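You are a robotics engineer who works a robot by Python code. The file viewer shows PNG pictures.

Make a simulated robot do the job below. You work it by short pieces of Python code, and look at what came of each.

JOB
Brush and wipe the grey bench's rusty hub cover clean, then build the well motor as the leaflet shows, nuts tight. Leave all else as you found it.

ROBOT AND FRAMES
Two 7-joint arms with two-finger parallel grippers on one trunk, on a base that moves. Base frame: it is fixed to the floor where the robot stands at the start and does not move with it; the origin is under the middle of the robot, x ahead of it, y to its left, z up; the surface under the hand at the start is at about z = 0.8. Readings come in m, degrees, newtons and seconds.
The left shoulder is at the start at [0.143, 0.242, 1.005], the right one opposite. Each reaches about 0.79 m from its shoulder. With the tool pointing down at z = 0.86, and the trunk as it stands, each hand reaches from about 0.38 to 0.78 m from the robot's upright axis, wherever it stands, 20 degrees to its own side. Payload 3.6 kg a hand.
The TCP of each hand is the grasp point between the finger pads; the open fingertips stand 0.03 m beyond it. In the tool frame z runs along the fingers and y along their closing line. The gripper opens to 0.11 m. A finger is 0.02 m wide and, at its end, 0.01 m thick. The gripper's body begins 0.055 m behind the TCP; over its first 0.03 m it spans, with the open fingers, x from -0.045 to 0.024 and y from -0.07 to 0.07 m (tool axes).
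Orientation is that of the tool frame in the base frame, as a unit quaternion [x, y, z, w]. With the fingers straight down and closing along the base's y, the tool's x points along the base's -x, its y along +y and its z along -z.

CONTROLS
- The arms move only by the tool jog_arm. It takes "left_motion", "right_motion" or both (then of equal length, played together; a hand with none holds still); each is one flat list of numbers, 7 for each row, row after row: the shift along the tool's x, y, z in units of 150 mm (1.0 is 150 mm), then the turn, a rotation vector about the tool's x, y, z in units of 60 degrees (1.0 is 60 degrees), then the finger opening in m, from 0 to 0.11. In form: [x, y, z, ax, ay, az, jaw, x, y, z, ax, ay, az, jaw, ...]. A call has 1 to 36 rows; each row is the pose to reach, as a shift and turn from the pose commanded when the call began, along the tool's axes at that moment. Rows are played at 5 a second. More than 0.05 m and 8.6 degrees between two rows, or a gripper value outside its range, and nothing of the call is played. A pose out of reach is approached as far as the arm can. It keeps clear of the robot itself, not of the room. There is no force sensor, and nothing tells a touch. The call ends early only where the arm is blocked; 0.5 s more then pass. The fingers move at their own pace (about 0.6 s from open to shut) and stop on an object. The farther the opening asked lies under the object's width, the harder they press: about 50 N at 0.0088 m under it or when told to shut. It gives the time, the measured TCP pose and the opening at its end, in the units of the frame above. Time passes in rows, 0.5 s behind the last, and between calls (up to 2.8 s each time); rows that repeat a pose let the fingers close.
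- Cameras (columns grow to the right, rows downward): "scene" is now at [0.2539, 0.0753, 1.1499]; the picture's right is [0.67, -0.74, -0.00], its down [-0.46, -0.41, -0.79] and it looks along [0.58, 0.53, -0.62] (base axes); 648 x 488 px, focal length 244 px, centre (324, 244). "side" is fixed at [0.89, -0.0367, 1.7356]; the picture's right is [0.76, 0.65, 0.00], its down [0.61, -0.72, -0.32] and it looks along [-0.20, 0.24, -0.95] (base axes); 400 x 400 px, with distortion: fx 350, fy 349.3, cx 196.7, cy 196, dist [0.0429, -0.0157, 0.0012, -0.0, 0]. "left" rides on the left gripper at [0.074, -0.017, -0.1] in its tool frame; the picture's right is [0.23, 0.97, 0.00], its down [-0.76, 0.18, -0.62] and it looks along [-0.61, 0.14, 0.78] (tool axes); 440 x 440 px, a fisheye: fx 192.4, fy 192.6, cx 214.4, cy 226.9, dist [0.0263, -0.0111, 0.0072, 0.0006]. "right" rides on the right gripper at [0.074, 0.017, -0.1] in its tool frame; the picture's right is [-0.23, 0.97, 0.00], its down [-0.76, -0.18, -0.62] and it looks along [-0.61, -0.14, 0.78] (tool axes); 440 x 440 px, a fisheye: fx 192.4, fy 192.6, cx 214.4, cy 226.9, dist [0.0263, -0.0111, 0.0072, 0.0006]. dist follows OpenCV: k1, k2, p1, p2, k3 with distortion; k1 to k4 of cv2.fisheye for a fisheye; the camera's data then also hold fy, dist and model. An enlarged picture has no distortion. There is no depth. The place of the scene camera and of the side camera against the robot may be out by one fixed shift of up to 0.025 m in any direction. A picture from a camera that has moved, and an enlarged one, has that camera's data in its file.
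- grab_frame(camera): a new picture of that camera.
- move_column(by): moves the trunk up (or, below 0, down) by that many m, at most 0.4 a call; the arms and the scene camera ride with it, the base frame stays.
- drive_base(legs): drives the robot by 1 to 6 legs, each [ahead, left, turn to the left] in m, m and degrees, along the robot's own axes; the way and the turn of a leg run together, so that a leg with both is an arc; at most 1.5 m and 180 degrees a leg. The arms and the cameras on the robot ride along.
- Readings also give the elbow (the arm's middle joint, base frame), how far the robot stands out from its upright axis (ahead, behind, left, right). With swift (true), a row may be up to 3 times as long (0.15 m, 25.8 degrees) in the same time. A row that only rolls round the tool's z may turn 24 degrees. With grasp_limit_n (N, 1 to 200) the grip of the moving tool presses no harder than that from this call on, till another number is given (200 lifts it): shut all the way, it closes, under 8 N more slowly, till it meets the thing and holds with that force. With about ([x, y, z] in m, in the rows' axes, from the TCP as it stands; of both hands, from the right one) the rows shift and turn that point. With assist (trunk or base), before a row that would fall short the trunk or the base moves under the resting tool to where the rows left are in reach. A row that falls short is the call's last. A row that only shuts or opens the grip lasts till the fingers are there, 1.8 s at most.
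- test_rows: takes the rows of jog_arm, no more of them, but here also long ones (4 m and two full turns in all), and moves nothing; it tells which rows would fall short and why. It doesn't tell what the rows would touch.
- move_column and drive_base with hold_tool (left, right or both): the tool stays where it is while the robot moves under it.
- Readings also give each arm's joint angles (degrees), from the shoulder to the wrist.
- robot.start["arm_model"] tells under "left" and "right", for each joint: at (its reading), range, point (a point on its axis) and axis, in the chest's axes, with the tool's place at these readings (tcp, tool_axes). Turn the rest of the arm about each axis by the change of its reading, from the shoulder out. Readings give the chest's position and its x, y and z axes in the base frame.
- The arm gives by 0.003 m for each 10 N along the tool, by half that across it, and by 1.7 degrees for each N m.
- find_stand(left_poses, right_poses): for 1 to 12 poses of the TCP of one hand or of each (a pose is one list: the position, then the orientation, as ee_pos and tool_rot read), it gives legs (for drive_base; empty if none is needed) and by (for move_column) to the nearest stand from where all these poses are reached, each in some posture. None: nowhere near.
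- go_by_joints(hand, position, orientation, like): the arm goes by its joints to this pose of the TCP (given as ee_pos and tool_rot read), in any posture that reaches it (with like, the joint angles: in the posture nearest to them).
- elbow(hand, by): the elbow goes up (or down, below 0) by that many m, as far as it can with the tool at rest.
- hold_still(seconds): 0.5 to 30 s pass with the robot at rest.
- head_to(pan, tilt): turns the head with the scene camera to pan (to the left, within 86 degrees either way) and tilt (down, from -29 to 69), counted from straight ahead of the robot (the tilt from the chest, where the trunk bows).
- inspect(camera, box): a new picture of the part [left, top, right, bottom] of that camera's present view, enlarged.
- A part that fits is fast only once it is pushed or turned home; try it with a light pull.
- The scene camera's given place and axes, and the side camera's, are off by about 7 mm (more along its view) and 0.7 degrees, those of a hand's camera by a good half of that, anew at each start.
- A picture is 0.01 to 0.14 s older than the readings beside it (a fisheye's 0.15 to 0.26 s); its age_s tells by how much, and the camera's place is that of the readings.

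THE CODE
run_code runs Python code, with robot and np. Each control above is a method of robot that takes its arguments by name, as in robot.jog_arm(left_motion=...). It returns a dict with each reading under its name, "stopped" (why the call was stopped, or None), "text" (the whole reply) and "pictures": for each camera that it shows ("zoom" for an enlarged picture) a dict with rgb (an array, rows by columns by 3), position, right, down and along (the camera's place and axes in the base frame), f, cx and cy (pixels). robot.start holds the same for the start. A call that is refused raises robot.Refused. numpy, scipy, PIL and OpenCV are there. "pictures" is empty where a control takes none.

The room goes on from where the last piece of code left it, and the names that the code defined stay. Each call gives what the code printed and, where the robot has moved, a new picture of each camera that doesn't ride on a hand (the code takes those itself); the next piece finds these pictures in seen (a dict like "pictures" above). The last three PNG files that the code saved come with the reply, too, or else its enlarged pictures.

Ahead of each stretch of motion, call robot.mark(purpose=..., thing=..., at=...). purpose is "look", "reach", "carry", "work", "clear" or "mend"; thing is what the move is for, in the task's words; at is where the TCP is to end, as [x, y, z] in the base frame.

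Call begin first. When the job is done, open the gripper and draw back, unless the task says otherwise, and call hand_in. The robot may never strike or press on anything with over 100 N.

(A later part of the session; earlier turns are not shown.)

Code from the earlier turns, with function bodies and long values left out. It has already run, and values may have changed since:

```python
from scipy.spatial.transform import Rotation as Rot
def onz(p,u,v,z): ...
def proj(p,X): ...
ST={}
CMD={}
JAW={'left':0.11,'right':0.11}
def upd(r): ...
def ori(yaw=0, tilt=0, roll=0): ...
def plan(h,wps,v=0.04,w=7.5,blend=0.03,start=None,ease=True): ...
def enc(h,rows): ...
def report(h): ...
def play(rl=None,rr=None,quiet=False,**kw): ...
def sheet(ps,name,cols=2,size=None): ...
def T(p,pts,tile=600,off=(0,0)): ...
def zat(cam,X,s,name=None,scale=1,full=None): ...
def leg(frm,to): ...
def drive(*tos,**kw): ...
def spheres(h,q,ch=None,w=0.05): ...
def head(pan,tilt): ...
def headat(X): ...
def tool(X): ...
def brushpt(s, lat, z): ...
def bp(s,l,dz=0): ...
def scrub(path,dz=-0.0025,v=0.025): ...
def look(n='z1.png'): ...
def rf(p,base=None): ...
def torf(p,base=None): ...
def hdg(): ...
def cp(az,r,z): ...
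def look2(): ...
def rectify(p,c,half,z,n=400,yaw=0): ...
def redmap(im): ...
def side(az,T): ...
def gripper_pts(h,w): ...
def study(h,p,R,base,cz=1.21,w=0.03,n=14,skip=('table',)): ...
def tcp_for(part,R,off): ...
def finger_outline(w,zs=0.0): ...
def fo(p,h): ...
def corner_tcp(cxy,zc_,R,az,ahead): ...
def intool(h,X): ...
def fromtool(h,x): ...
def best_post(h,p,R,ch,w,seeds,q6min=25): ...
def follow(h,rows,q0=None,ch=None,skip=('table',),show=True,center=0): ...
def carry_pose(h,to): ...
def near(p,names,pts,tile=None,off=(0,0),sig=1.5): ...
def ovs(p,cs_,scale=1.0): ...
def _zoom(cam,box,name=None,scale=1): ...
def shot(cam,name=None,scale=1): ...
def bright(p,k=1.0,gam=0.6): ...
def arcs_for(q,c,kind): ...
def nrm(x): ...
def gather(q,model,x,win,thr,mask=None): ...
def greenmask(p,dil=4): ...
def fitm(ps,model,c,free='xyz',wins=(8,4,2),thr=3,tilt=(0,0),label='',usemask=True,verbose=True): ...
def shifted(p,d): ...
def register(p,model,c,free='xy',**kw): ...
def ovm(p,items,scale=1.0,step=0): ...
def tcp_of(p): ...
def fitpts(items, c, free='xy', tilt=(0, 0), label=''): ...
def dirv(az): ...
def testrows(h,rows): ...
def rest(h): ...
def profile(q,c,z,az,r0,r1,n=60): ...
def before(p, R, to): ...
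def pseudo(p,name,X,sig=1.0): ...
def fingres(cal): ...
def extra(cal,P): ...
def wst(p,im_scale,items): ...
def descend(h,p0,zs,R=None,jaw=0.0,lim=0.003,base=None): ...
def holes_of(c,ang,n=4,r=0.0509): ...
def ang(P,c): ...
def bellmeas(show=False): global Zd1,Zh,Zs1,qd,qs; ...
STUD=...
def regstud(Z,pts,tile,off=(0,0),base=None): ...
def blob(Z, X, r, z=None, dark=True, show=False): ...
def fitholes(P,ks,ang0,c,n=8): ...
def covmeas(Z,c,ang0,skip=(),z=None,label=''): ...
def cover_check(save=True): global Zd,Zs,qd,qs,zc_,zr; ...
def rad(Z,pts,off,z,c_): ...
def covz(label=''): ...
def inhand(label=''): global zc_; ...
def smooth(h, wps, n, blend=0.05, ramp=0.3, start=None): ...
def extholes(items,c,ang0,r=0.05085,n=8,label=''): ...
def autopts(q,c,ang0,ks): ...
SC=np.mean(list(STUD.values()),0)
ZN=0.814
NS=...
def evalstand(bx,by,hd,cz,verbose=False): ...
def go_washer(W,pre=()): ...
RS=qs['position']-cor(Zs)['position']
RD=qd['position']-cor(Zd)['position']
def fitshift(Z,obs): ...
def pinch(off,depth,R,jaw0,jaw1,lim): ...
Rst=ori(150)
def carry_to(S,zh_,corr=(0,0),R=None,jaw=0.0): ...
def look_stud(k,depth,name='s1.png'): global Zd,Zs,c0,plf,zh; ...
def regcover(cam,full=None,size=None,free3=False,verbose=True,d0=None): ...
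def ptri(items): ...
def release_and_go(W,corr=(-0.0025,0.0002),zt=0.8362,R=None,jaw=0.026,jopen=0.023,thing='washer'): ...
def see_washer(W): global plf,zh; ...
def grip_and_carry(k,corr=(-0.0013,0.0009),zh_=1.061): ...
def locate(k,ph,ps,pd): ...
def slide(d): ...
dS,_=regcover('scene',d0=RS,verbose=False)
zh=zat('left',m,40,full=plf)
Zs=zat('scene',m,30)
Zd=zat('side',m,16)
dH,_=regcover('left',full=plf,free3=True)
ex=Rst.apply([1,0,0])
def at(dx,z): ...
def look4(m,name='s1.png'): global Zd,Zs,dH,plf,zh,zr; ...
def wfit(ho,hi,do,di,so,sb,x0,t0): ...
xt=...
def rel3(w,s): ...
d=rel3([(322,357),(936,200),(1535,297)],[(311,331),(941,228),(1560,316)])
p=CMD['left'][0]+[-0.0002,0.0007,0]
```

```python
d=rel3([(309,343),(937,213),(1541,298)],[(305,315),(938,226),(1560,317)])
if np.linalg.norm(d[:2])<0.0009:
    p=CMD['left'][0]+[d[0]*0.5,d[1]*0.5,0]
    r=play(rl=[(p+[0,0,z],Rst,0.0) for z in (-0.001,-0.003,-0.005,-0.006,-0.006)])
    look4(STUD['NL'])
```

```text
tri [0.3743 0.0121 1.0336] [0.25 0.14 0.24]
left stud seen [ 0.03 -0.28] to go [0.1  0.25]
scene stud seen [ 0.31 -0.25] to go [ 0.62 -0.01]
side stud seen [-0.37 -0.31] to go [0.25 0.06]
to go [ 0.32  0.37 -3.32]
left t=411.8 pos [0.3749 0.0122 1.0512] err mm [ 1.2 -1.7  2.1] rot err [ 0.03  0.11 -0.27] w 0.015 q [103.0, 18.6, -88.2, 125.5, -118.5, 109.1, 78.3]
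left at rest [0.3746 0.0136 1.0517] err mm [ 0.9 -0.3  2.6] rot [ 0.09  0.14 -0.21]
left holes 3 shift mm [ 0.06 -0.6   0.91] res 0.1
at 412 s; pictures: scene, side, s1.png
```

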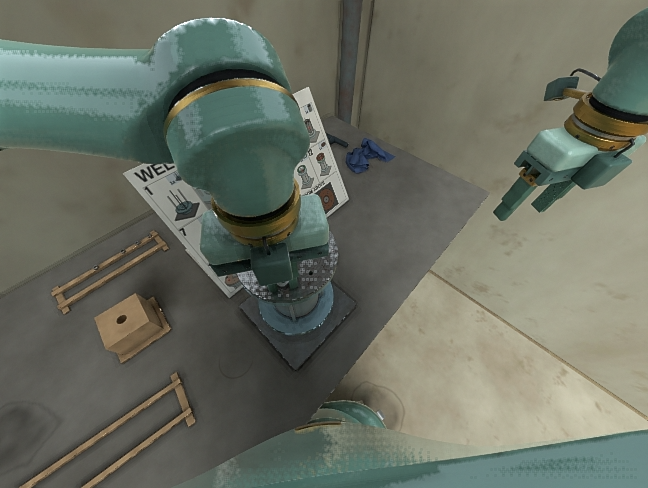

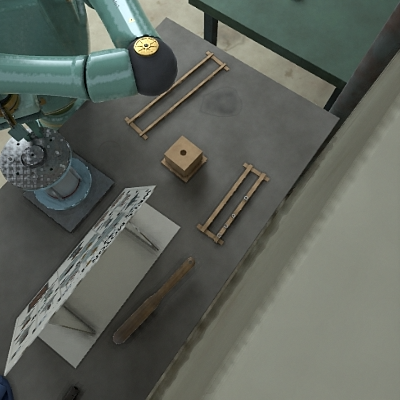

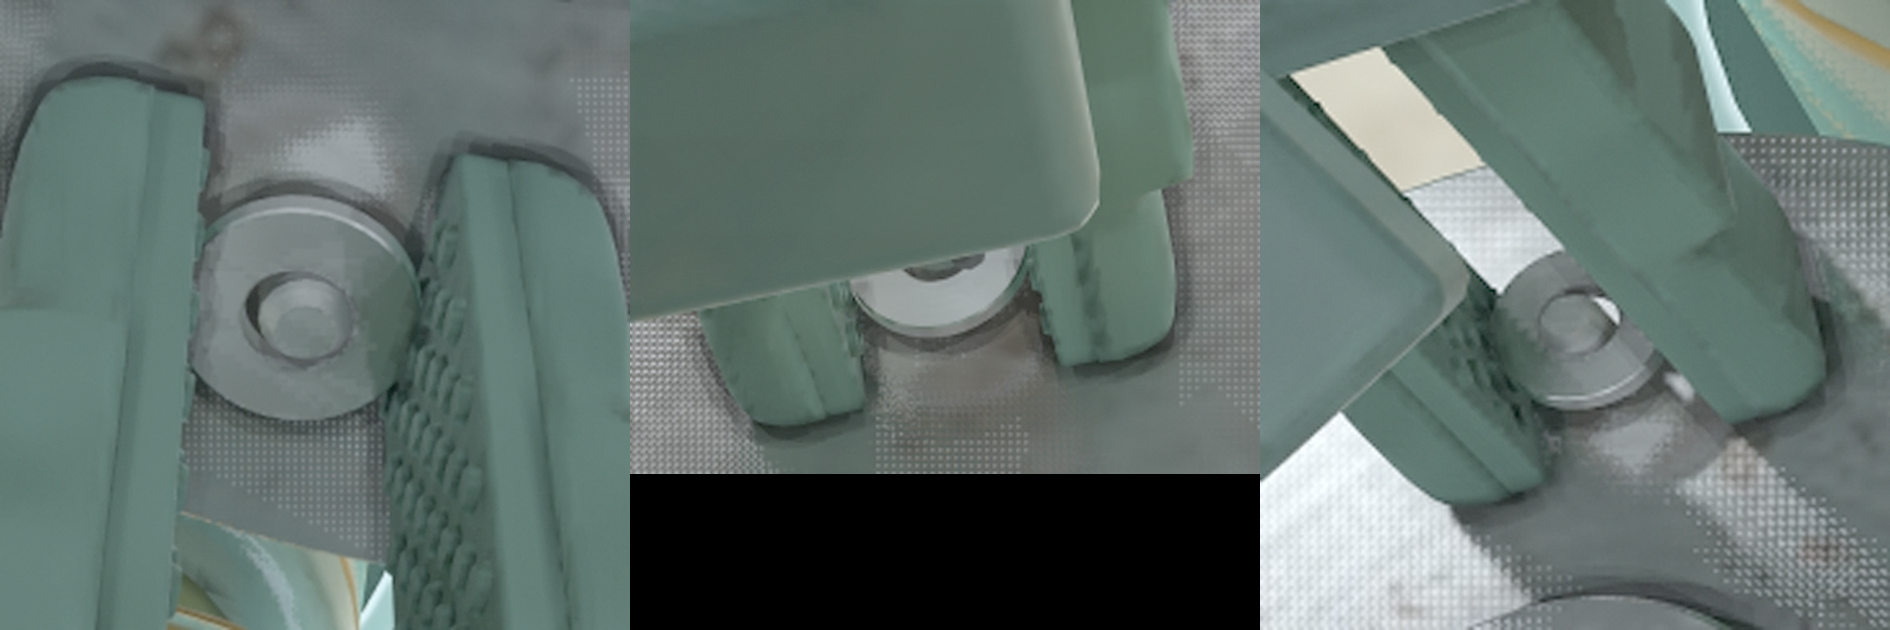

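```python
NA=[1.0,2.9,3.6,4.6]
q0=np.array(ST['left_joint angles'])
for yw0 in (60,120):
  for i in (0,3):
    N=NS[i]; R_=ori(yw0+NA[i]); G=np.array([N[0],N[1],0.8395])
    rl=plan('left',[(CMD['left'][0]+[0,0.004,0.035],None,0.023),(np.array([0.50,0.11,1.085]),ori(140),0.02),(np.array([0.68,max(N[1],0.225),0.99]),ori(yw0+10),0.02),(G+[-0.01,0.01,0.06],R_,0.02),(G,R_,0.02)],blend=0.05)
    print(yw0,i,end=' '); follow('left',rl[2:])
# turning range at the studs
for k in STUD:
    P_=STUD[k]*[1,1,0]+[0,0,1.058]
    rows=plan('left',[(P_+[0,0,0.03],ori(150),0.01),(P_,ori(230),0.01)],v=0.2,w=45,ease=False)+[(P_,ori(y),0.01) for y in range(200,-101,-30)]
    try:
        e=enc('left',rows); print(k,robot.test_rows(left_motion=e)['text'])
    except Exception as ex_: print(k,ex_)
```

```text
60 0 end q [  88.   57. -113.   63. -100.   71.  -97.] min margin 13 max err 0.0000 {'leaf': (0.06, 0.15), 'studs': (0.037, 0.197), 'stator': (0.078, 0.25), 'wall': (0.031, 0.054), 'bell': (0.042, 0.214), 'cover': (0.034, 0.203)}
60 3 end q [  85.   36. -108.   44. -100.   78.  -94.] min margin 13 max err 0.0000 {'leaf': (0.009, 0.082), 'studs': (0.037, 0.197), 'stator': (0.077, 0.25), 'wall': (0.03, 0.054), 'brush': (0.061, 0.16), 'bell': (0.042, 0.214), 'cover': (0.034, 0.203)}
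120 0 end q [  85.   57. -108.   63. -103.   73.  -38.] min margin 13 max err 0.0000 {'leaf': (0.068, 0.15), 'studs': (0.037, 0.197), 'stator': (0.078, 0.25), 'wall': (0.015, 0.054), 'bell': (0.042, 0.214), 'cover': (0.034, 0.203)}
120 3 end q [  83.   36. -103.   44. -105.   79.  -34.] min margin 13 max err 0.0000 {'leaf': (0.048, 0.082), 'studs': (0.037, 0.197), 'stator': (0.078, 0.25), 'wall': (0.01, 0.054), 'brush': (0.055, 0.16), 'bell': (0.042, 0.214), 'cover': (0.034, 0.203)}
FL left hand would fall short: row 12, 13 (row 12: joint 5, 7 at its end (1 is at the shoulder); short by 0.001 m and 28.0 degrees; another posture of the arm reaches the last pose; with assist the robot looks for a place from which the rows are in reach)
FR left hand would fall short: row 12, 13 (row 12: joint 5, 7 at its end (1 is at the shoulder); short by 0.003 m and 27.0 degrees; another posture of the arm reaches the last pose; with assist the robot looks for a place from which the rows are in reach)
NL left hand would fall short: row 11, 12 (row 11: joint 1, 7 at its end (1 is at the shoulder); short by 0.002 m and 28.0 degrees; another posture of the arm reaches the last pose; with assist the robot looks for a place from which the rows are in reach)
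NR left hand would fall short: row 12, 13 (row 12: joint 2, 7 at its end (1 is at the shoulder); short by 0.002 m and 29.0 degrees; another posture of the arm reaches the last pose; with assist the robot looks for a place from which the rows are in reach)
at 412 s; pictures: scene, side
```

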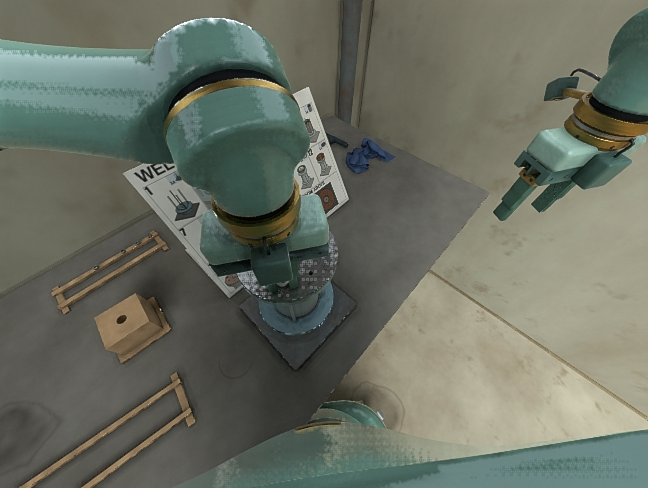

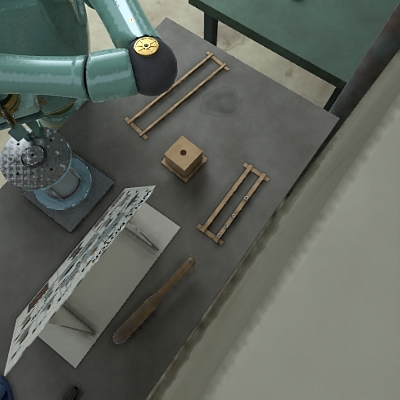

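```python
def go_nut(i,zt,corr=(-0.002,0.0),jopen=0.023,thing='washer',release=True):
    N=NS[i]; R_=ori(60+NA[i]); G=np.array([N[0]+corr[0],N[1]+corr[1],zt]); p,R0=CMD['left']
    if release:
        robot.mark(purpose='clear',thing=thing,at=[float(v) for v in p+[0,0,0.03]])
        play(rl=[(p+[0,0,0.0015],R0,jopen),(p+[0,0,0.003],R0,jopen)],quiet=True)
    y0=np.degrees(np.arctan2(*(-R0.apply([1,0,0]))[[1,0]]))
    y0=y0+360 if y0<-120 else y0
    wps=[(p+[0,0.004,0.035],None,jopen),(np.array([0.50,0.12,1.085]),ori(y0+(62-y0)*0.35),0.02),(np.array([0.70,0.26,0.99]),ori(y0+(62-y0)*0.9),0.02),(np.array([G[0]-0.01,G[1]*0.7+0.08,zt+0.06]),R_,0.02),(G+[0,0,0.018],R_,0.02)]
    rl=plan('left',wps,blend=0.05)+[(G+[0,0,z],R_,0.02) for z in (0.007,0.001,0,0)]
    follow('left',rl[2:])
    if not testrows('left',rl): return None
    robot.mark(purpose='reach',thing='nut',at=[float(G[0]),float(G[1]),0.8395])
    return play(rl=rl)
r=go_nut(0,0.850)
plf=rest('left'); zh=zat('left',NS[0],60,full=plf); zw=zat('left',(NS[0]+NS[2])/2,170,full=plf); Z1=zat('scene',SC,115)
sheet([zh,zw,Z1],'s1.png',cols=2,size=900)
```

```text
end q [  90.   58. -113.   66. -101.   73.  -97.] min margin 11 max err 0.0000 {'leaf': (0.054, 0.144), 'studs': (0.041, 0.198), 'stator': (0.079, 0.251), 'wall': (0.033, 0.056), 'bell': (0.042, 0.215), 'cover': (0.034, 0.204)}
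left every row is in reach
left t=416.8 pos [0.8076 0.2677 0.8505] err mm [-0.2 -2.8  0.5] rot err [-0.31  0.08 -0.17] w 0.02 q [89.6, 58.4, -112.0, 66.0, -101.7, 73.2, -96.7]
left at rest [0.8084 0.2681 0.8524] err mm [ 0.6 -2.4  2.4] rot [-0.21  0.18 -0.  ]
at 417 s; pictures: scene, side, s1.png
```

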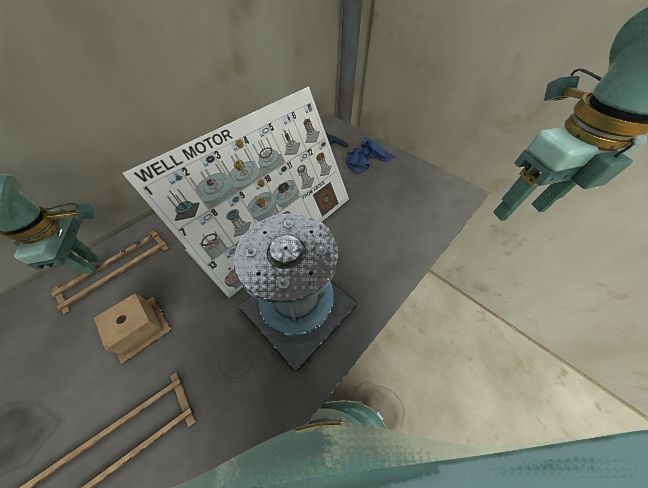

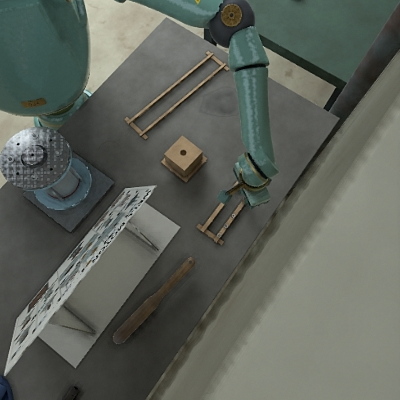

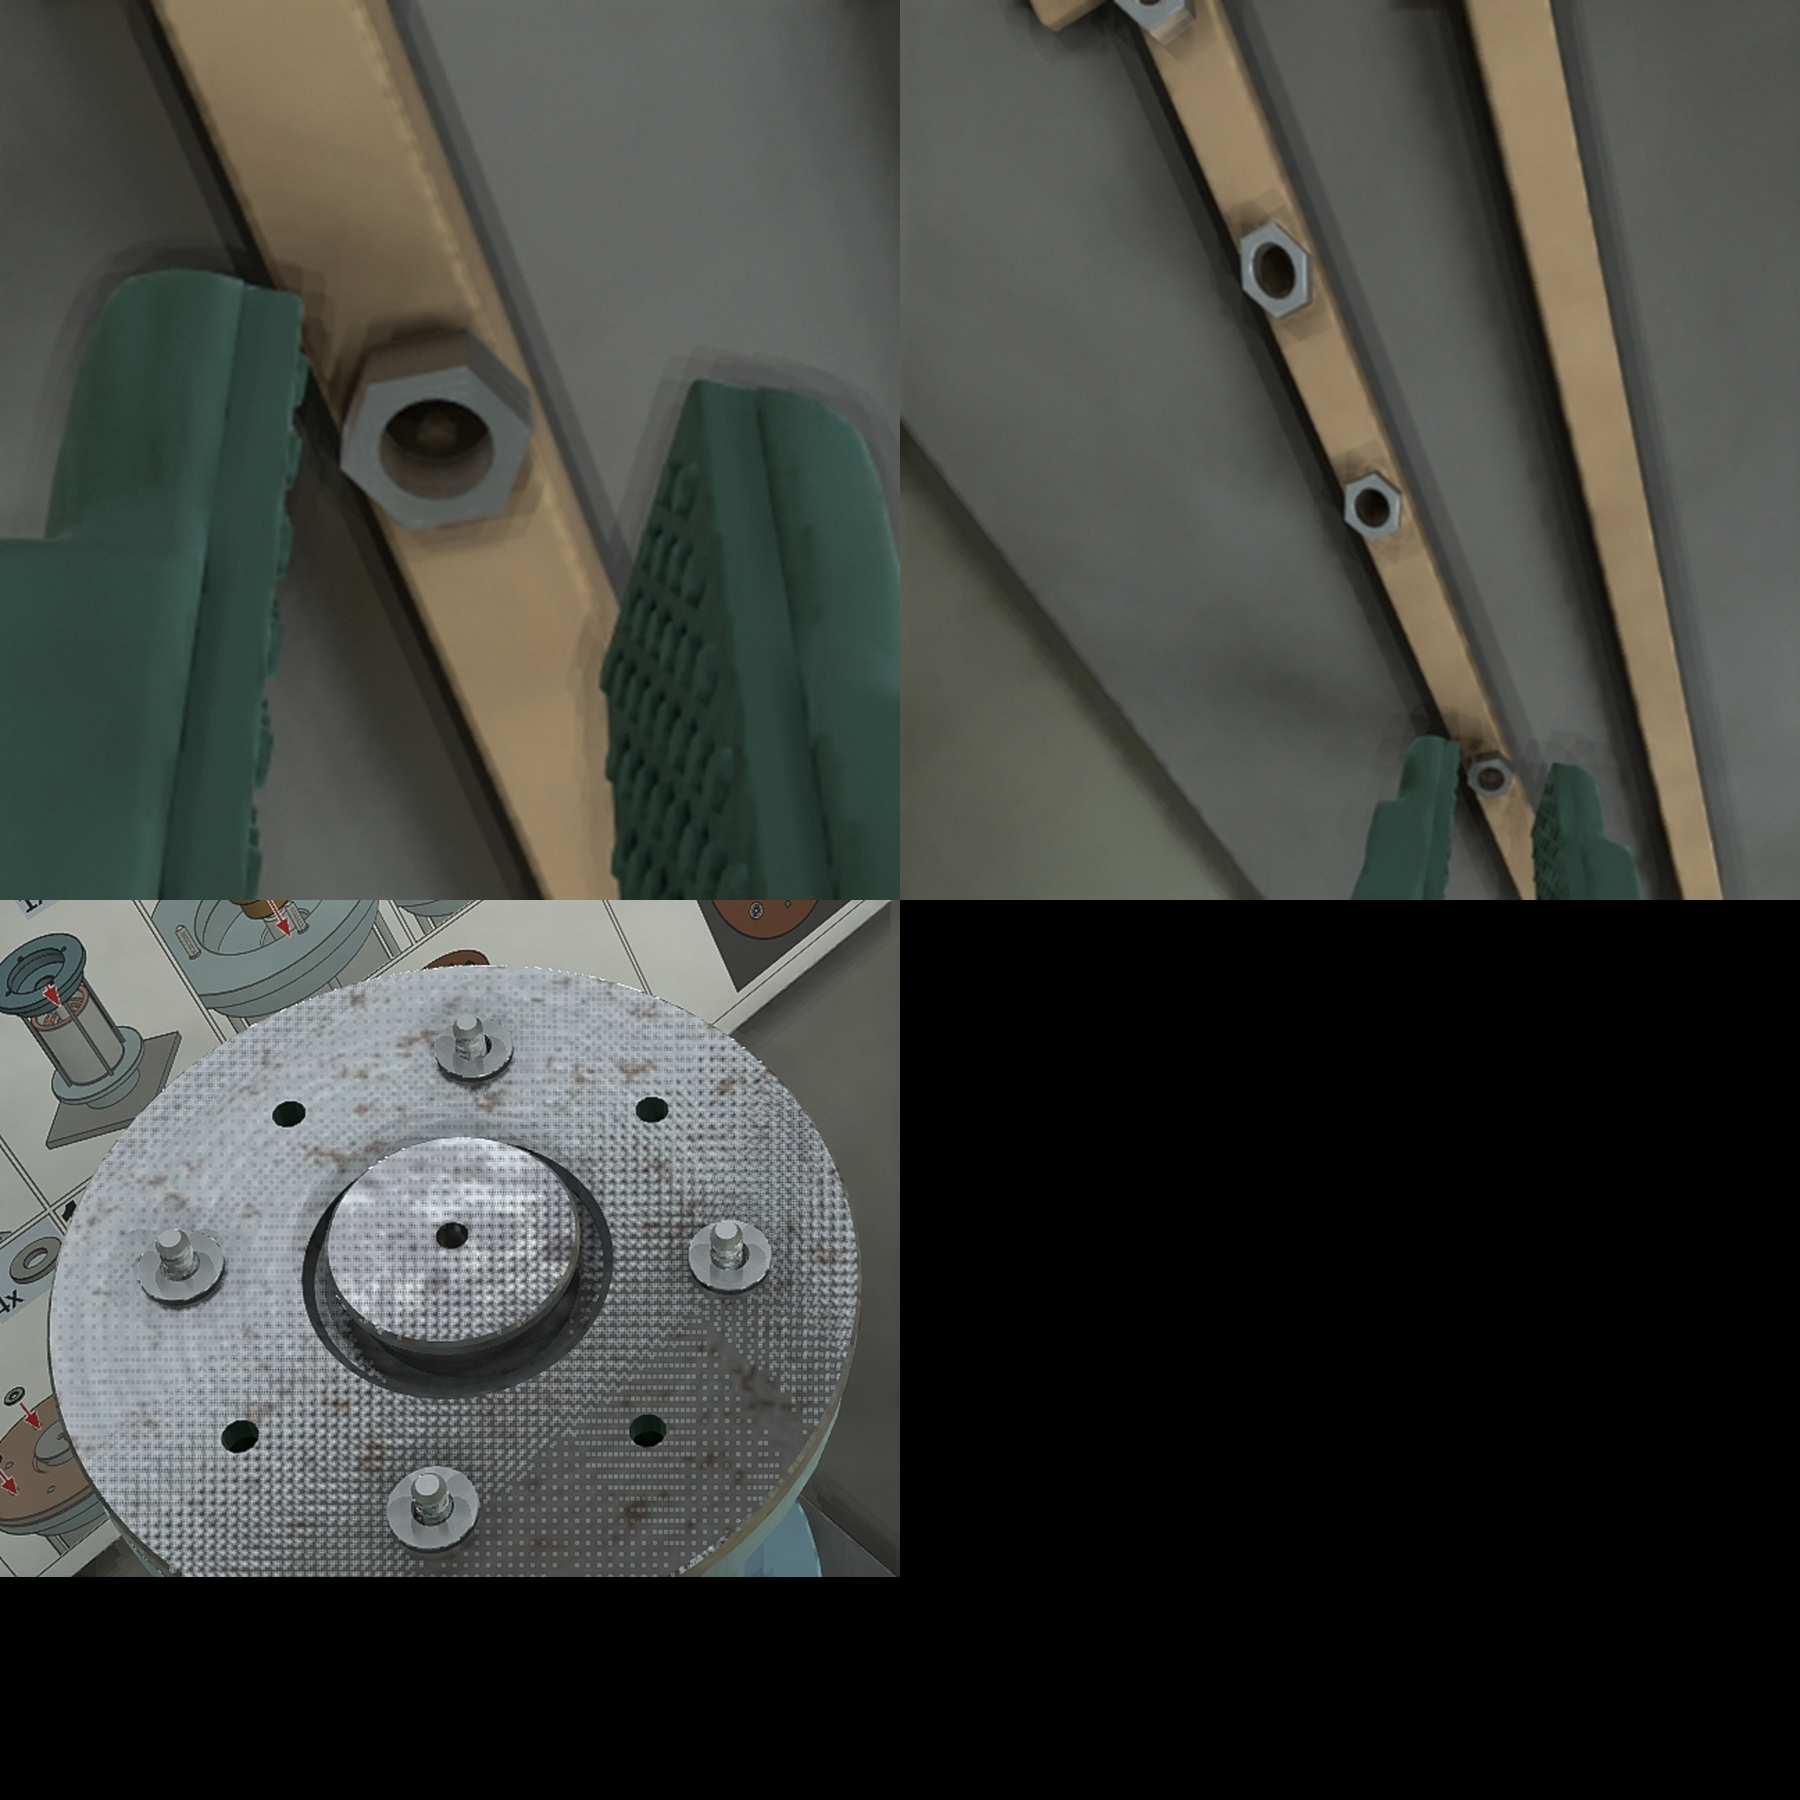

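```python
d=fitshift(zw,list(zip([NS[0],NS[1],NS[2]],T(zw,[(1491,778),(1372,507),(1274,269)],900,(900,0)))))
qh=shifted(zh,d)
V=np.array([onz(qh,u,v,ZN) for u,v in T(zh,[(371,388),(467,366),(532,425),(506,507),(410,529),(341,467)],900)]); c_=V.mean(0)
print(c_,NS[0],np.round(np.degrees(np.arctan2(*(V-c_)[:,[1,0]].T))%60,1),np.linalg.norm(V-c_,axis=1))
offN=intool('left',c_-d); print(offN)
# nut height from its near side face
for uv,k in (((467,330),1),((376,348),0),((530,390),2)):
    zs=np.linspace(0.806,0.812,61); e=[np.linalg.norm(proj(qh,np.r_[V[k][:2],z])[0]-np.array(T(zh,[uv],900)[0])) for z in zs]; print(zs[np.argmin(e)],min(e))
```

```text
shift mm [-0.54  1.29  0.06] res [-0.1 -0.   0.   0.1  0.1 -0.1]
[0.8097 0.2708 0.814 ] [0.8098 0.2705 0.814 ] [57.9 56.  59.1 58.8 56.6 56.3] [0.0055 0.0056 0.0057 0.0057 0.0058 0.0059]
[-0.0023 -0.0009  0.0384]
0.8096000000000001 0.097265954782978
0.8091 1.4209772715855291
0.8098000000000001 0.296775409739484
at 417 s; pictures: none, as the robot has not moved
```

```python
Rn=CMD['left'][1]
r=pinch(offN,0.0273,Rn,0.02,0.017,25)
plf=rest('left'); c0=fromtool('left',[0,0,0.0273]); zh=zat('left',c0,50,full=plf); zw=zat('left',(NS[0]+NS[2])/2+[0,0.01,0],200,full=plf)
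sheet([zh,zw],'s1.png',cols=2,size=900)
```

```text
left t=418.6 pos [0.8097 0.271  0.8395] err mm [-0.  -1.1  0.6] rot err [ 0.    0.   -0.07] w 0.0091 q [87.8, 57.5, -111.7, 64.1, -101.0, 71.9, -97.2]
left at rest [0.811  0.2719 0.8405] err mm [ 1.3 -0.2  1.6] rot [ 0.02 -0.13 -0.04]
at 419 s; pictures: scene, side, s1.png
```

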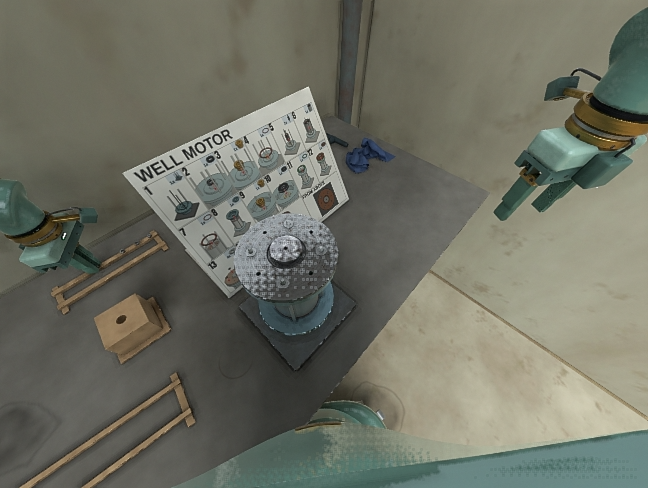

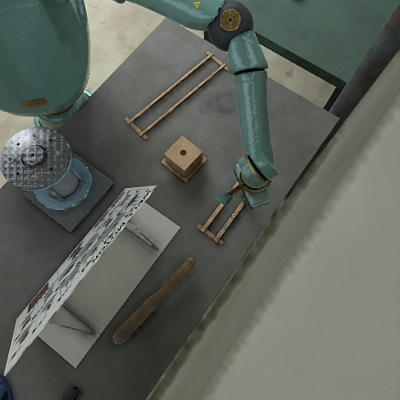

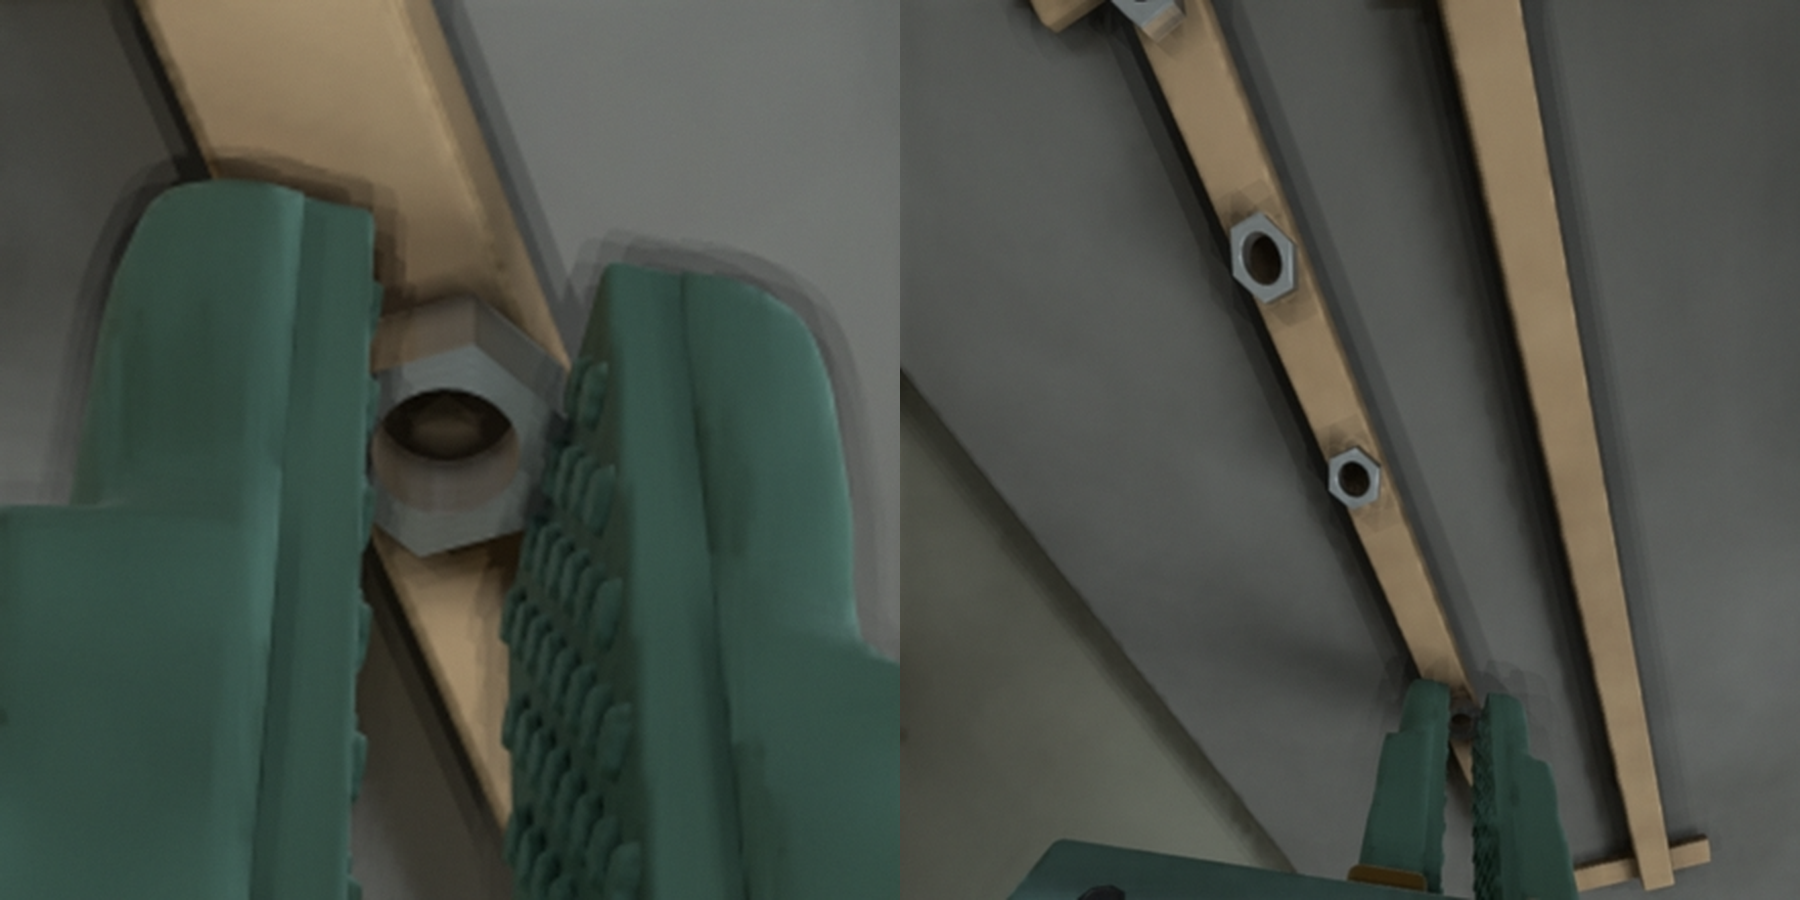

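```python
def carry_nut(k,corr,zh_=1.0655,R=None):
    R=R or Rst; p=CMD['left'][0]; S=STUD[k]; H=np.array([S[0]+corr[0],S[1]+corr[1],zh_])
    wps=[(p+[0,0.003,0.045],None,0.0),(np.array([0.70,0.26,0.99]),ori(75),0.0),(np.array([0.50,0.12,1.09]),ori(120),0.0),(H+[0.004,0.008,0.022],R,0.0),(H,R,0.0)]
    rl=plan('left',wps,blend=0.05); e=rl[-1]; rl=rl[:-1]+[(e[0]+[0,0,0.003],e[1],e[2]),e,e]
    follow('left',rl)
    if not testrows('left',rl): return False
    robot.mark(purpose='carry',thing='nut',at=[float(S[0]),float(S[1]),1.061])
    play(rl=rl); return True
def lookn(k,name='s1.png',dz=0.002):
    global zh,Zs,Zd,plf,dH,dS
    m=STUD[k]+[0,0,dz]; plf=rest('left'); zh=zat('left',m,44,full=plf); Zs=zat('scene',m,30); Zd=zat('side',m,18)
    dH,_=regcover('left',full=plf,free3=True); dS,_=regcover('scene',d0=RS)
    if dS is None: dS=RS
    if name: sheet([bright(zh),bright(Zs),bright(Zd)],name,cols=3,size=630)
if carry_nut('FR',(-0.0012,0.001)): lookn('FR')
```

```text
end q [ 107.   17.  -92.  104. -115.  108.   59.] min margin 13 max err 0.0000 {'leaf': (0.056, 0.144), 'studs': (0.004, 0.174), 'stator': (0.057, 0.229), 'wall': (0.031, 0.054), 'bell': (0.023, 0.195), 'cover': (0.015, 0.18)}
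left every row is in reach
left t=422.9 pos [ 0.4499 -0.0555  1.0654] err mm [ 1.2 -1.3 -0.1] rot err [-0.14 -0.08 -0.02] w 0.0091 q [105.2, 17.3, -90.8, 104.4, -117.3, 108.8, 58.8]
left at rest [ 0.4501 -0.0532  1.0657] err mm [1.4 1.  0.2] rot [-0.13 -0.02 -0.01]
left holes 2 shift mm [ 0.07 -2.47  0.7 ] res 0.1
scene holes 4 shift mm [-0.72  0.47  0.  ] res 0.6
at 423 s; pictures: scene, side, s1.png
```

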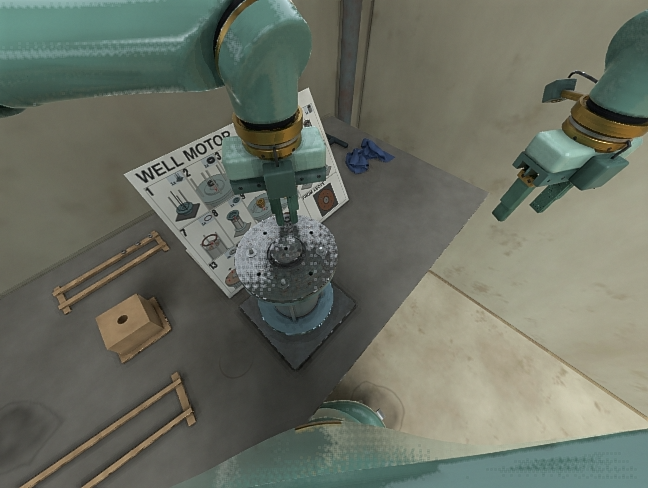

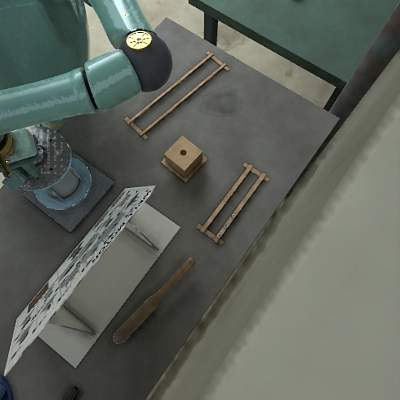

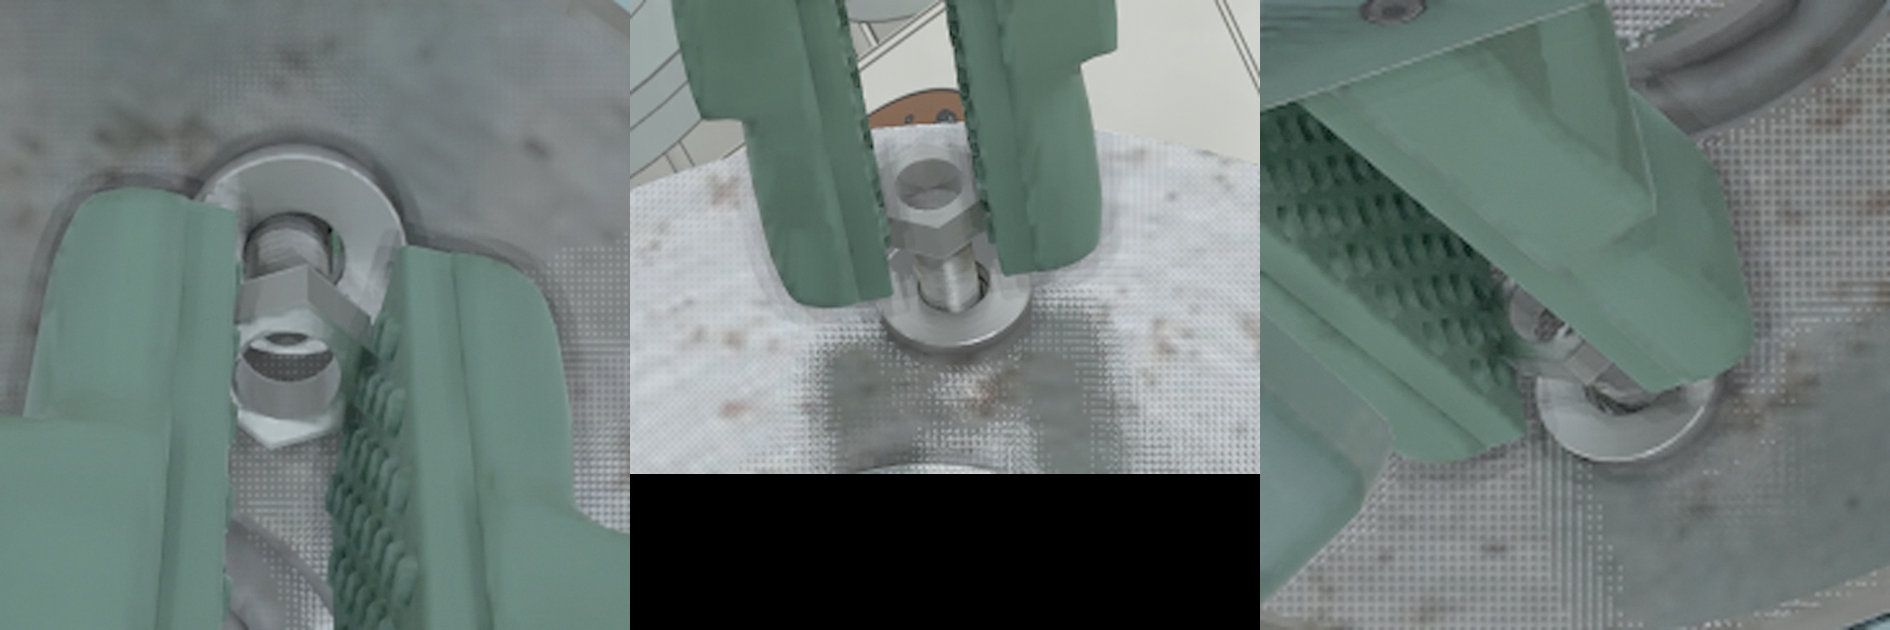

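```python
def reln(k,w):
    Q=[(shifted(zh,dH),zh,0),(shifted(Zs,dS),Zs,630),(shifted(Zd,RD),Zd,1260)]
    W=ptri([(q,T(Z,[p_],630,(o,0))[0]) for (q,Z,o),p_ in zip(Q,w) if p_]); d=STUD[k]-W
    print('to go',np.round(d*1000,2),'in tool',np.round(intool('left',W-dH)*1000,2)); return d
d=reln('FR',[(288,376),(928,184),None])
SM=[(0,0.002,'all'),(-0.001,0.003,'all'),(-0.008,0.003,'all')]
sheet([ovm(q_,[(SM,STUD['FR'],'yellow'),([(0,0.0033,'all')],STUD['FR']-d,'red')],scale=630/q_['rgb'].shape[1]) for q_ in (shifted(bright(zh),dH),shifted(bright(Zs),dS),shifted(bright(Zd),RD))],'s1.png',cols=3)
```

```text
tri [ 0.4501 -0.0555  1.0385] [0.39 0.39]
to go [-0.2   0.26 -8.15] in tool [-0.19 -0.26 27.97]
at 423 s; pictures: s1.png
```

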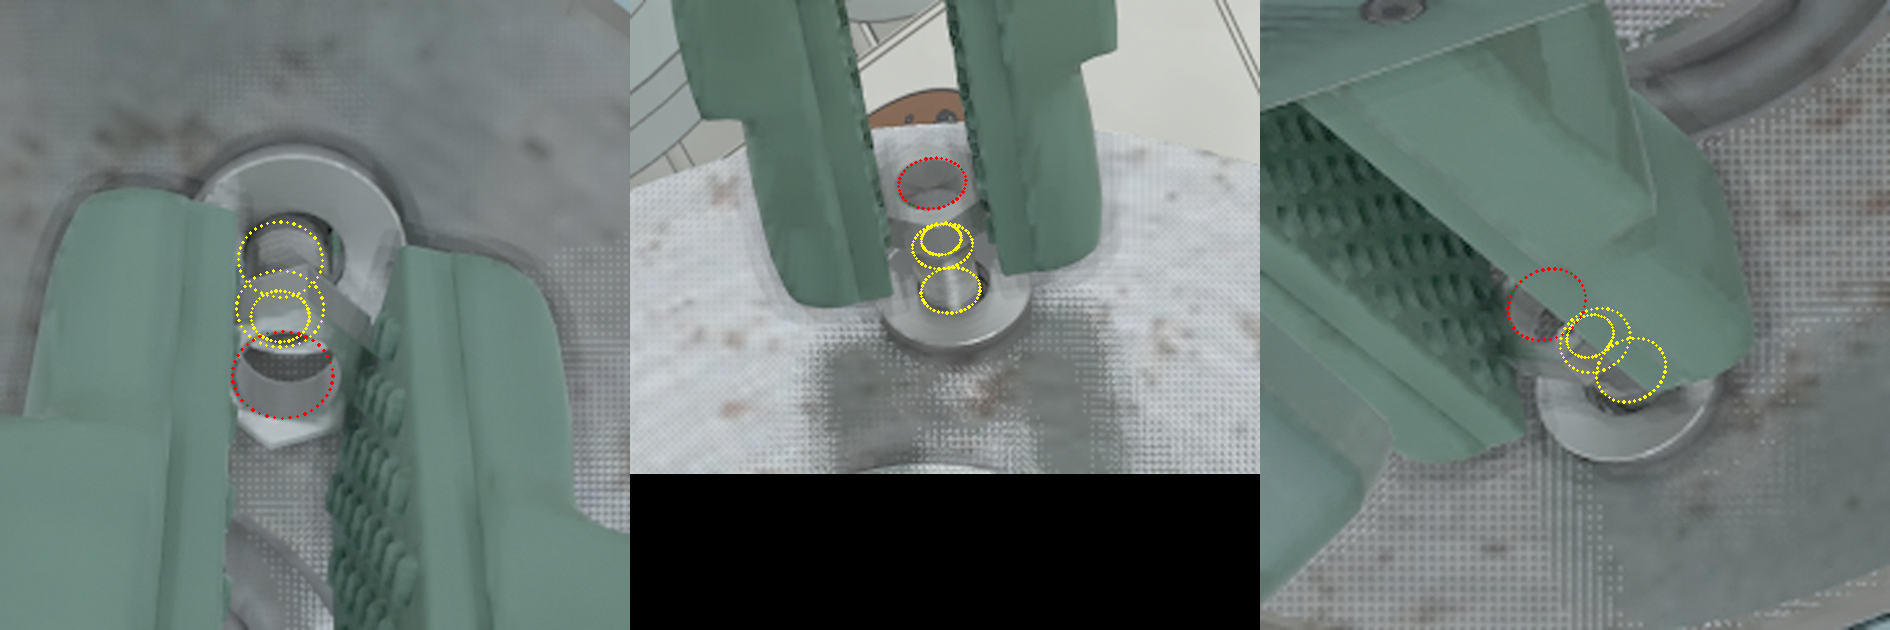

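```python
p=CMD['left'][0]+[-0.0001,0.0003,0]
r=play(rl=[(p+[0,0,z],Rst,0.0) for z in (-0.0015,-0.0035,-0.005,-0.0058,-0.0058)])
lookn('FR')
```

```text
left t=424.0 pos [ 0.4495 -0.0546  1.0599] err mm [ 0.9 -0.7  0.2] rot err [-0.25 -0.05 -0.02] w 0.0091 q [104.6, 17.3, -91.0, 104.7, -117.7, 108.3, 59.2]
left at rest [ 0.4504 -0.0545  1.0611] err mm [ 1.8 -0.6  1.4] rot [-0.3   0.04  0.16]
left holes 3 shift mm [ 2.57 -3.49  6.29] res 2.7
scene holes 4 shift mm [-0.71  0.51  0.  ] res 0.4
at 424 s; pictures: scene, side, s1.png
```

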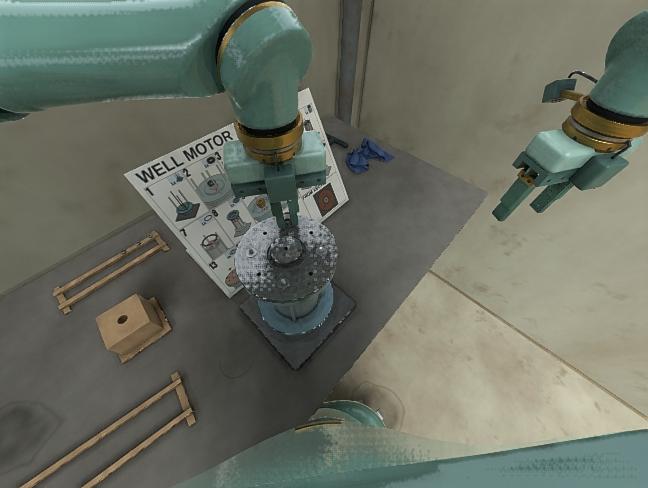

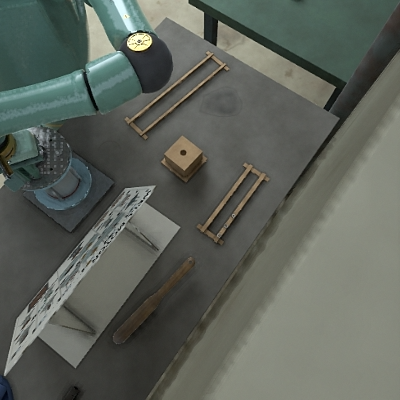

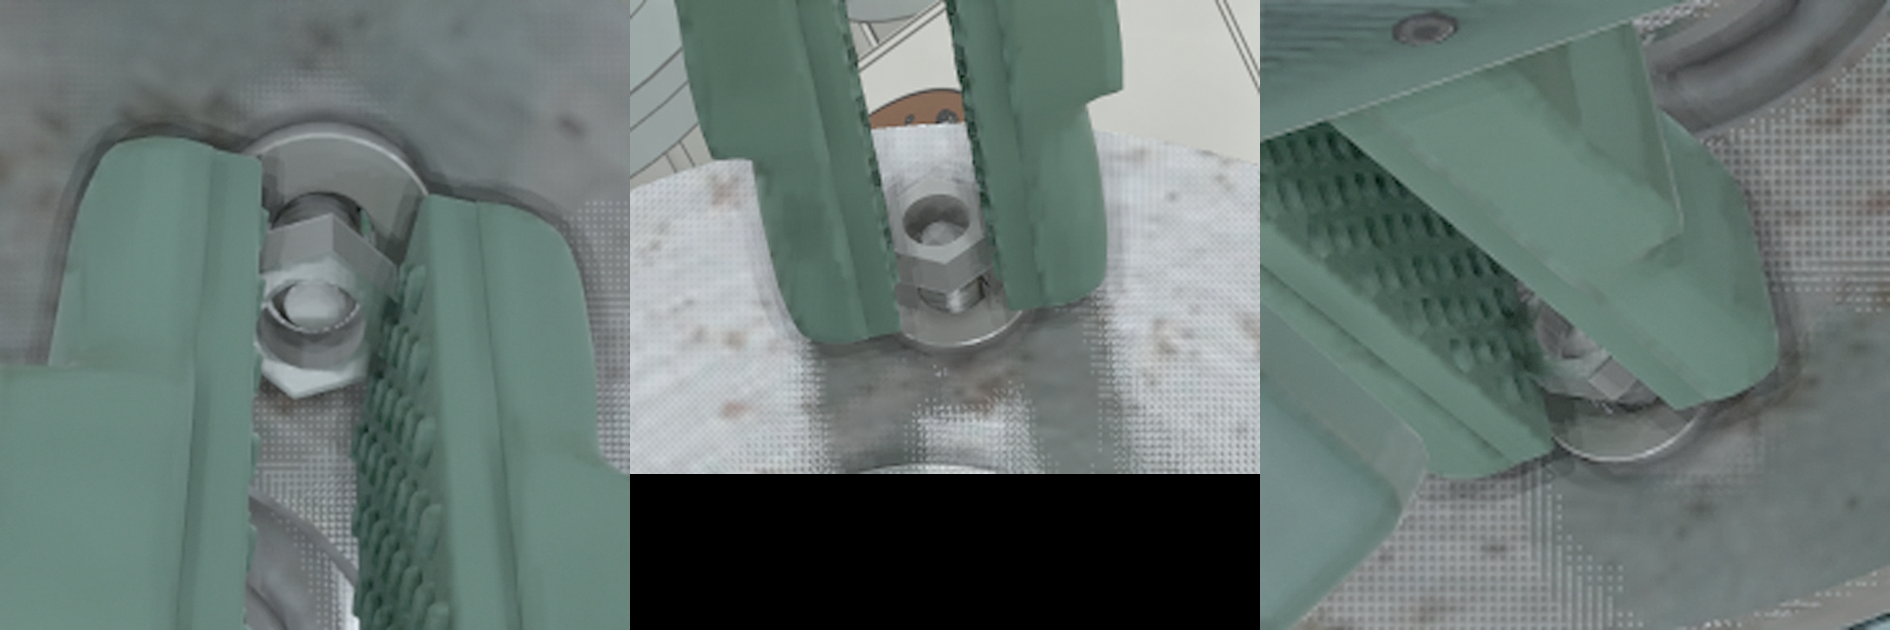

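```python
YAW={'left':150.0}
def roll(rows,h='left',quiet=False,**kw):
    # rows: (down m, clockwise deg, jaw), counted from the pose commanded now
    p0,R0=CMD[h]; m=[]
    for dz,a,j in rows: m+=[0.0,0.0,float(dz/0.15),0.0,0.0,float(a/60),float(j)]
    r=robot.jog_arm(**{h+'_motion':m},**kw); upd(r); dz,a,j=rows[-1]
    CMD[h]=(p0+R0.apply([0,0,dz]),R0*Rot.from_euler('z',a,degrees=True)); JAW[h]=j; YAW[h]-=a
    if r['stopped']: print('STOPPED',r['stopped']); print(r['text'])
    if not quiet: report(h)
    return r
robot.mark(purpose='work',thing='nut',at=[float(STUD['FR'][0]),float(STUD['FR'][1]),1.055])
r=roll([(0.0012,0,0.0)])
r=roll([(0,a,0.0) for a in (12,32,54,76,98,120,142,162,180,180)])
lookn('FR')
```

```text
left t=424.5 pos [ 0.4489 -0.0562  1.0593] err mm [ 0.3 -2.3  0.8] rot err [-0.25 -0.05 -0.02] w 0.0091 q [104.5, 17.3, -91.1, 104.6, -117.8, 108.2, 59.2]
left t=426.6 pos [ 0.449  -0.0557  1.0578] err mm [ 0.4 -1.8 -0.7] rot err [-0.25 -0.05 -0.13] w 0.0091 q [116.6, 15.7, -104.6, 104.6, -101.3, 91.5, -115.9]
left at rest [ 0.4509 -0.0559  1.0596] err mm [ 2.3 -2.   1.1] rot [-0.22 -0.1  -0.04]
left holes 4 shift mm [-2.97 -2.06 -0.  ] res 4.7
scene holes 4 shift mm [-0.65  0.55  0.  ] res 1.2
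at 427 s; pictures: scene, side, s1.png
```

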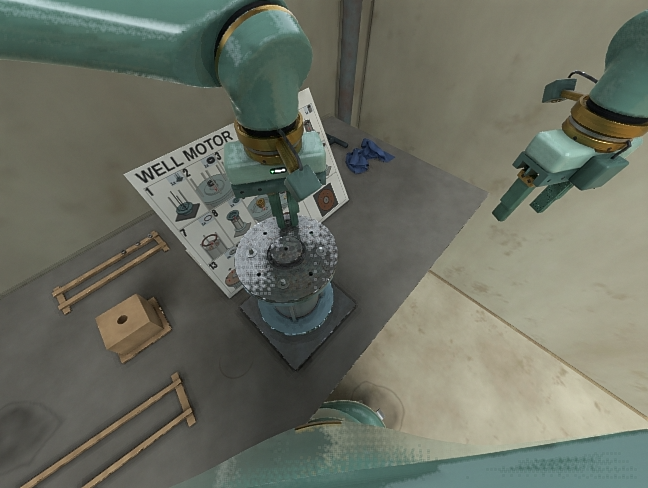

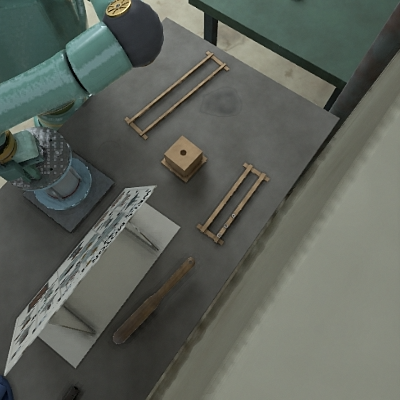

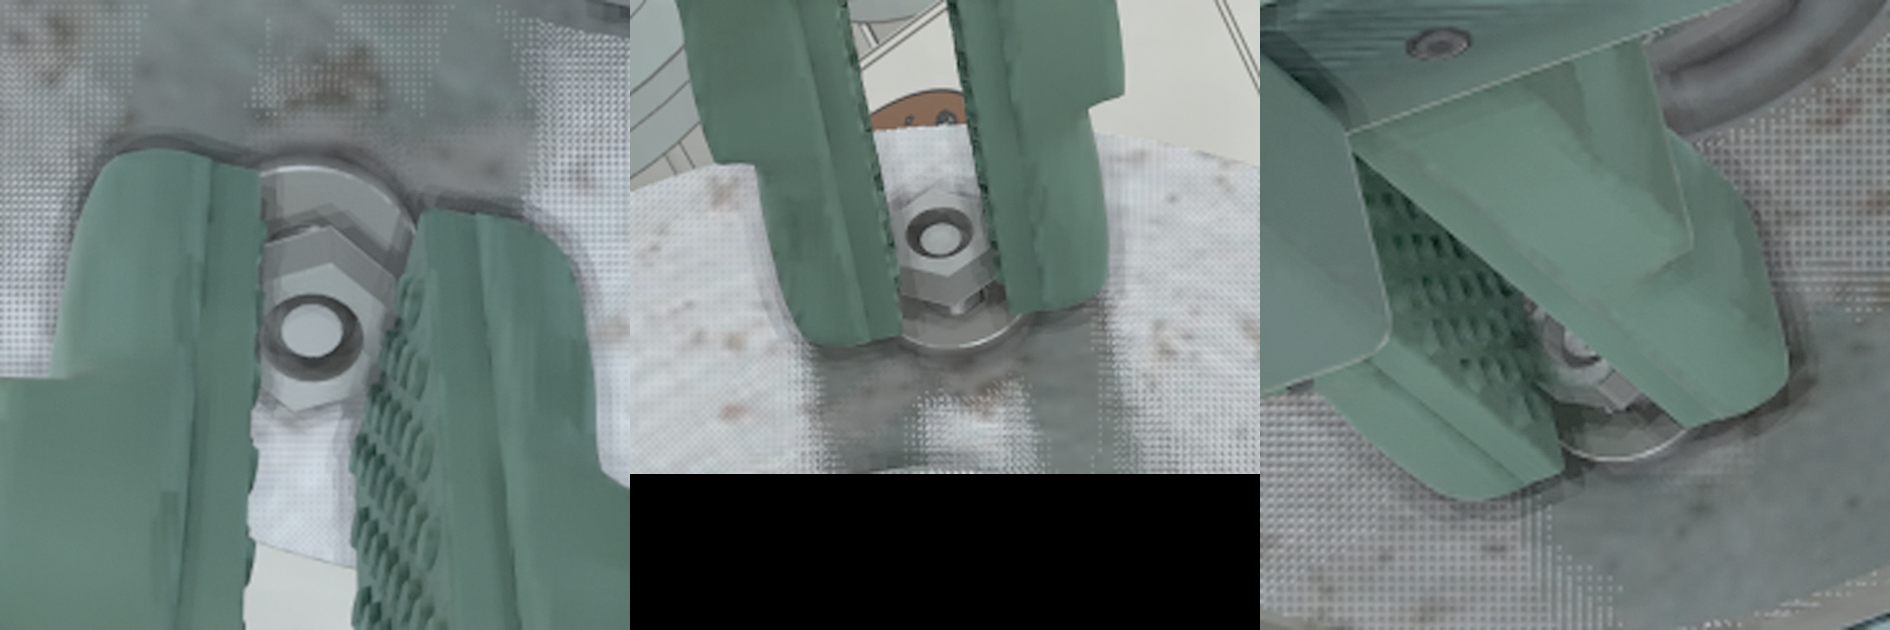

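```python
def ramp(total,step=23.5):
    n=int(np.ceil(abs(total)/step+0.6)); sp=np.ones(n); sp[0]=0.7; sp[-1]=0.7; return list(np.cumsum(sp)/sp.sum()*total)
JO=0.018
Z0=Zs
r=roll([(0,0,JO),(0,0,JO)]+[(0.001*0,a,JO) for a in ramp(-240)])
Za=zat('scene',STUD['FR']+[0,0,0.002],30); plf=rest('left'); ha=zat('left',STUD['FR'],44,full=plf)
sheet([bright(Z0),bright(Za),bright(ha)],'s1.png',cols=3,size=630)
print(YAW)
```

```text
left t=429.9 pos [ 0.4481 -0.0556  1.0591] err mm [-0.5 -1.7  0.6] rot err [-0.17  0.19  0.38] w 0.0182 q [100.0, 17.1, -85.7, 104.7, -124.6, 115.3, 116.5]
left at rest [ 0.449  -0.0542  1.0591] err mm [ 0.4 -0.3  0.6] rot [-0.29  0.06  0.36]
{'left': np.float64(210.0)}
at 430 s; pictures: scene, side, s1.png
```

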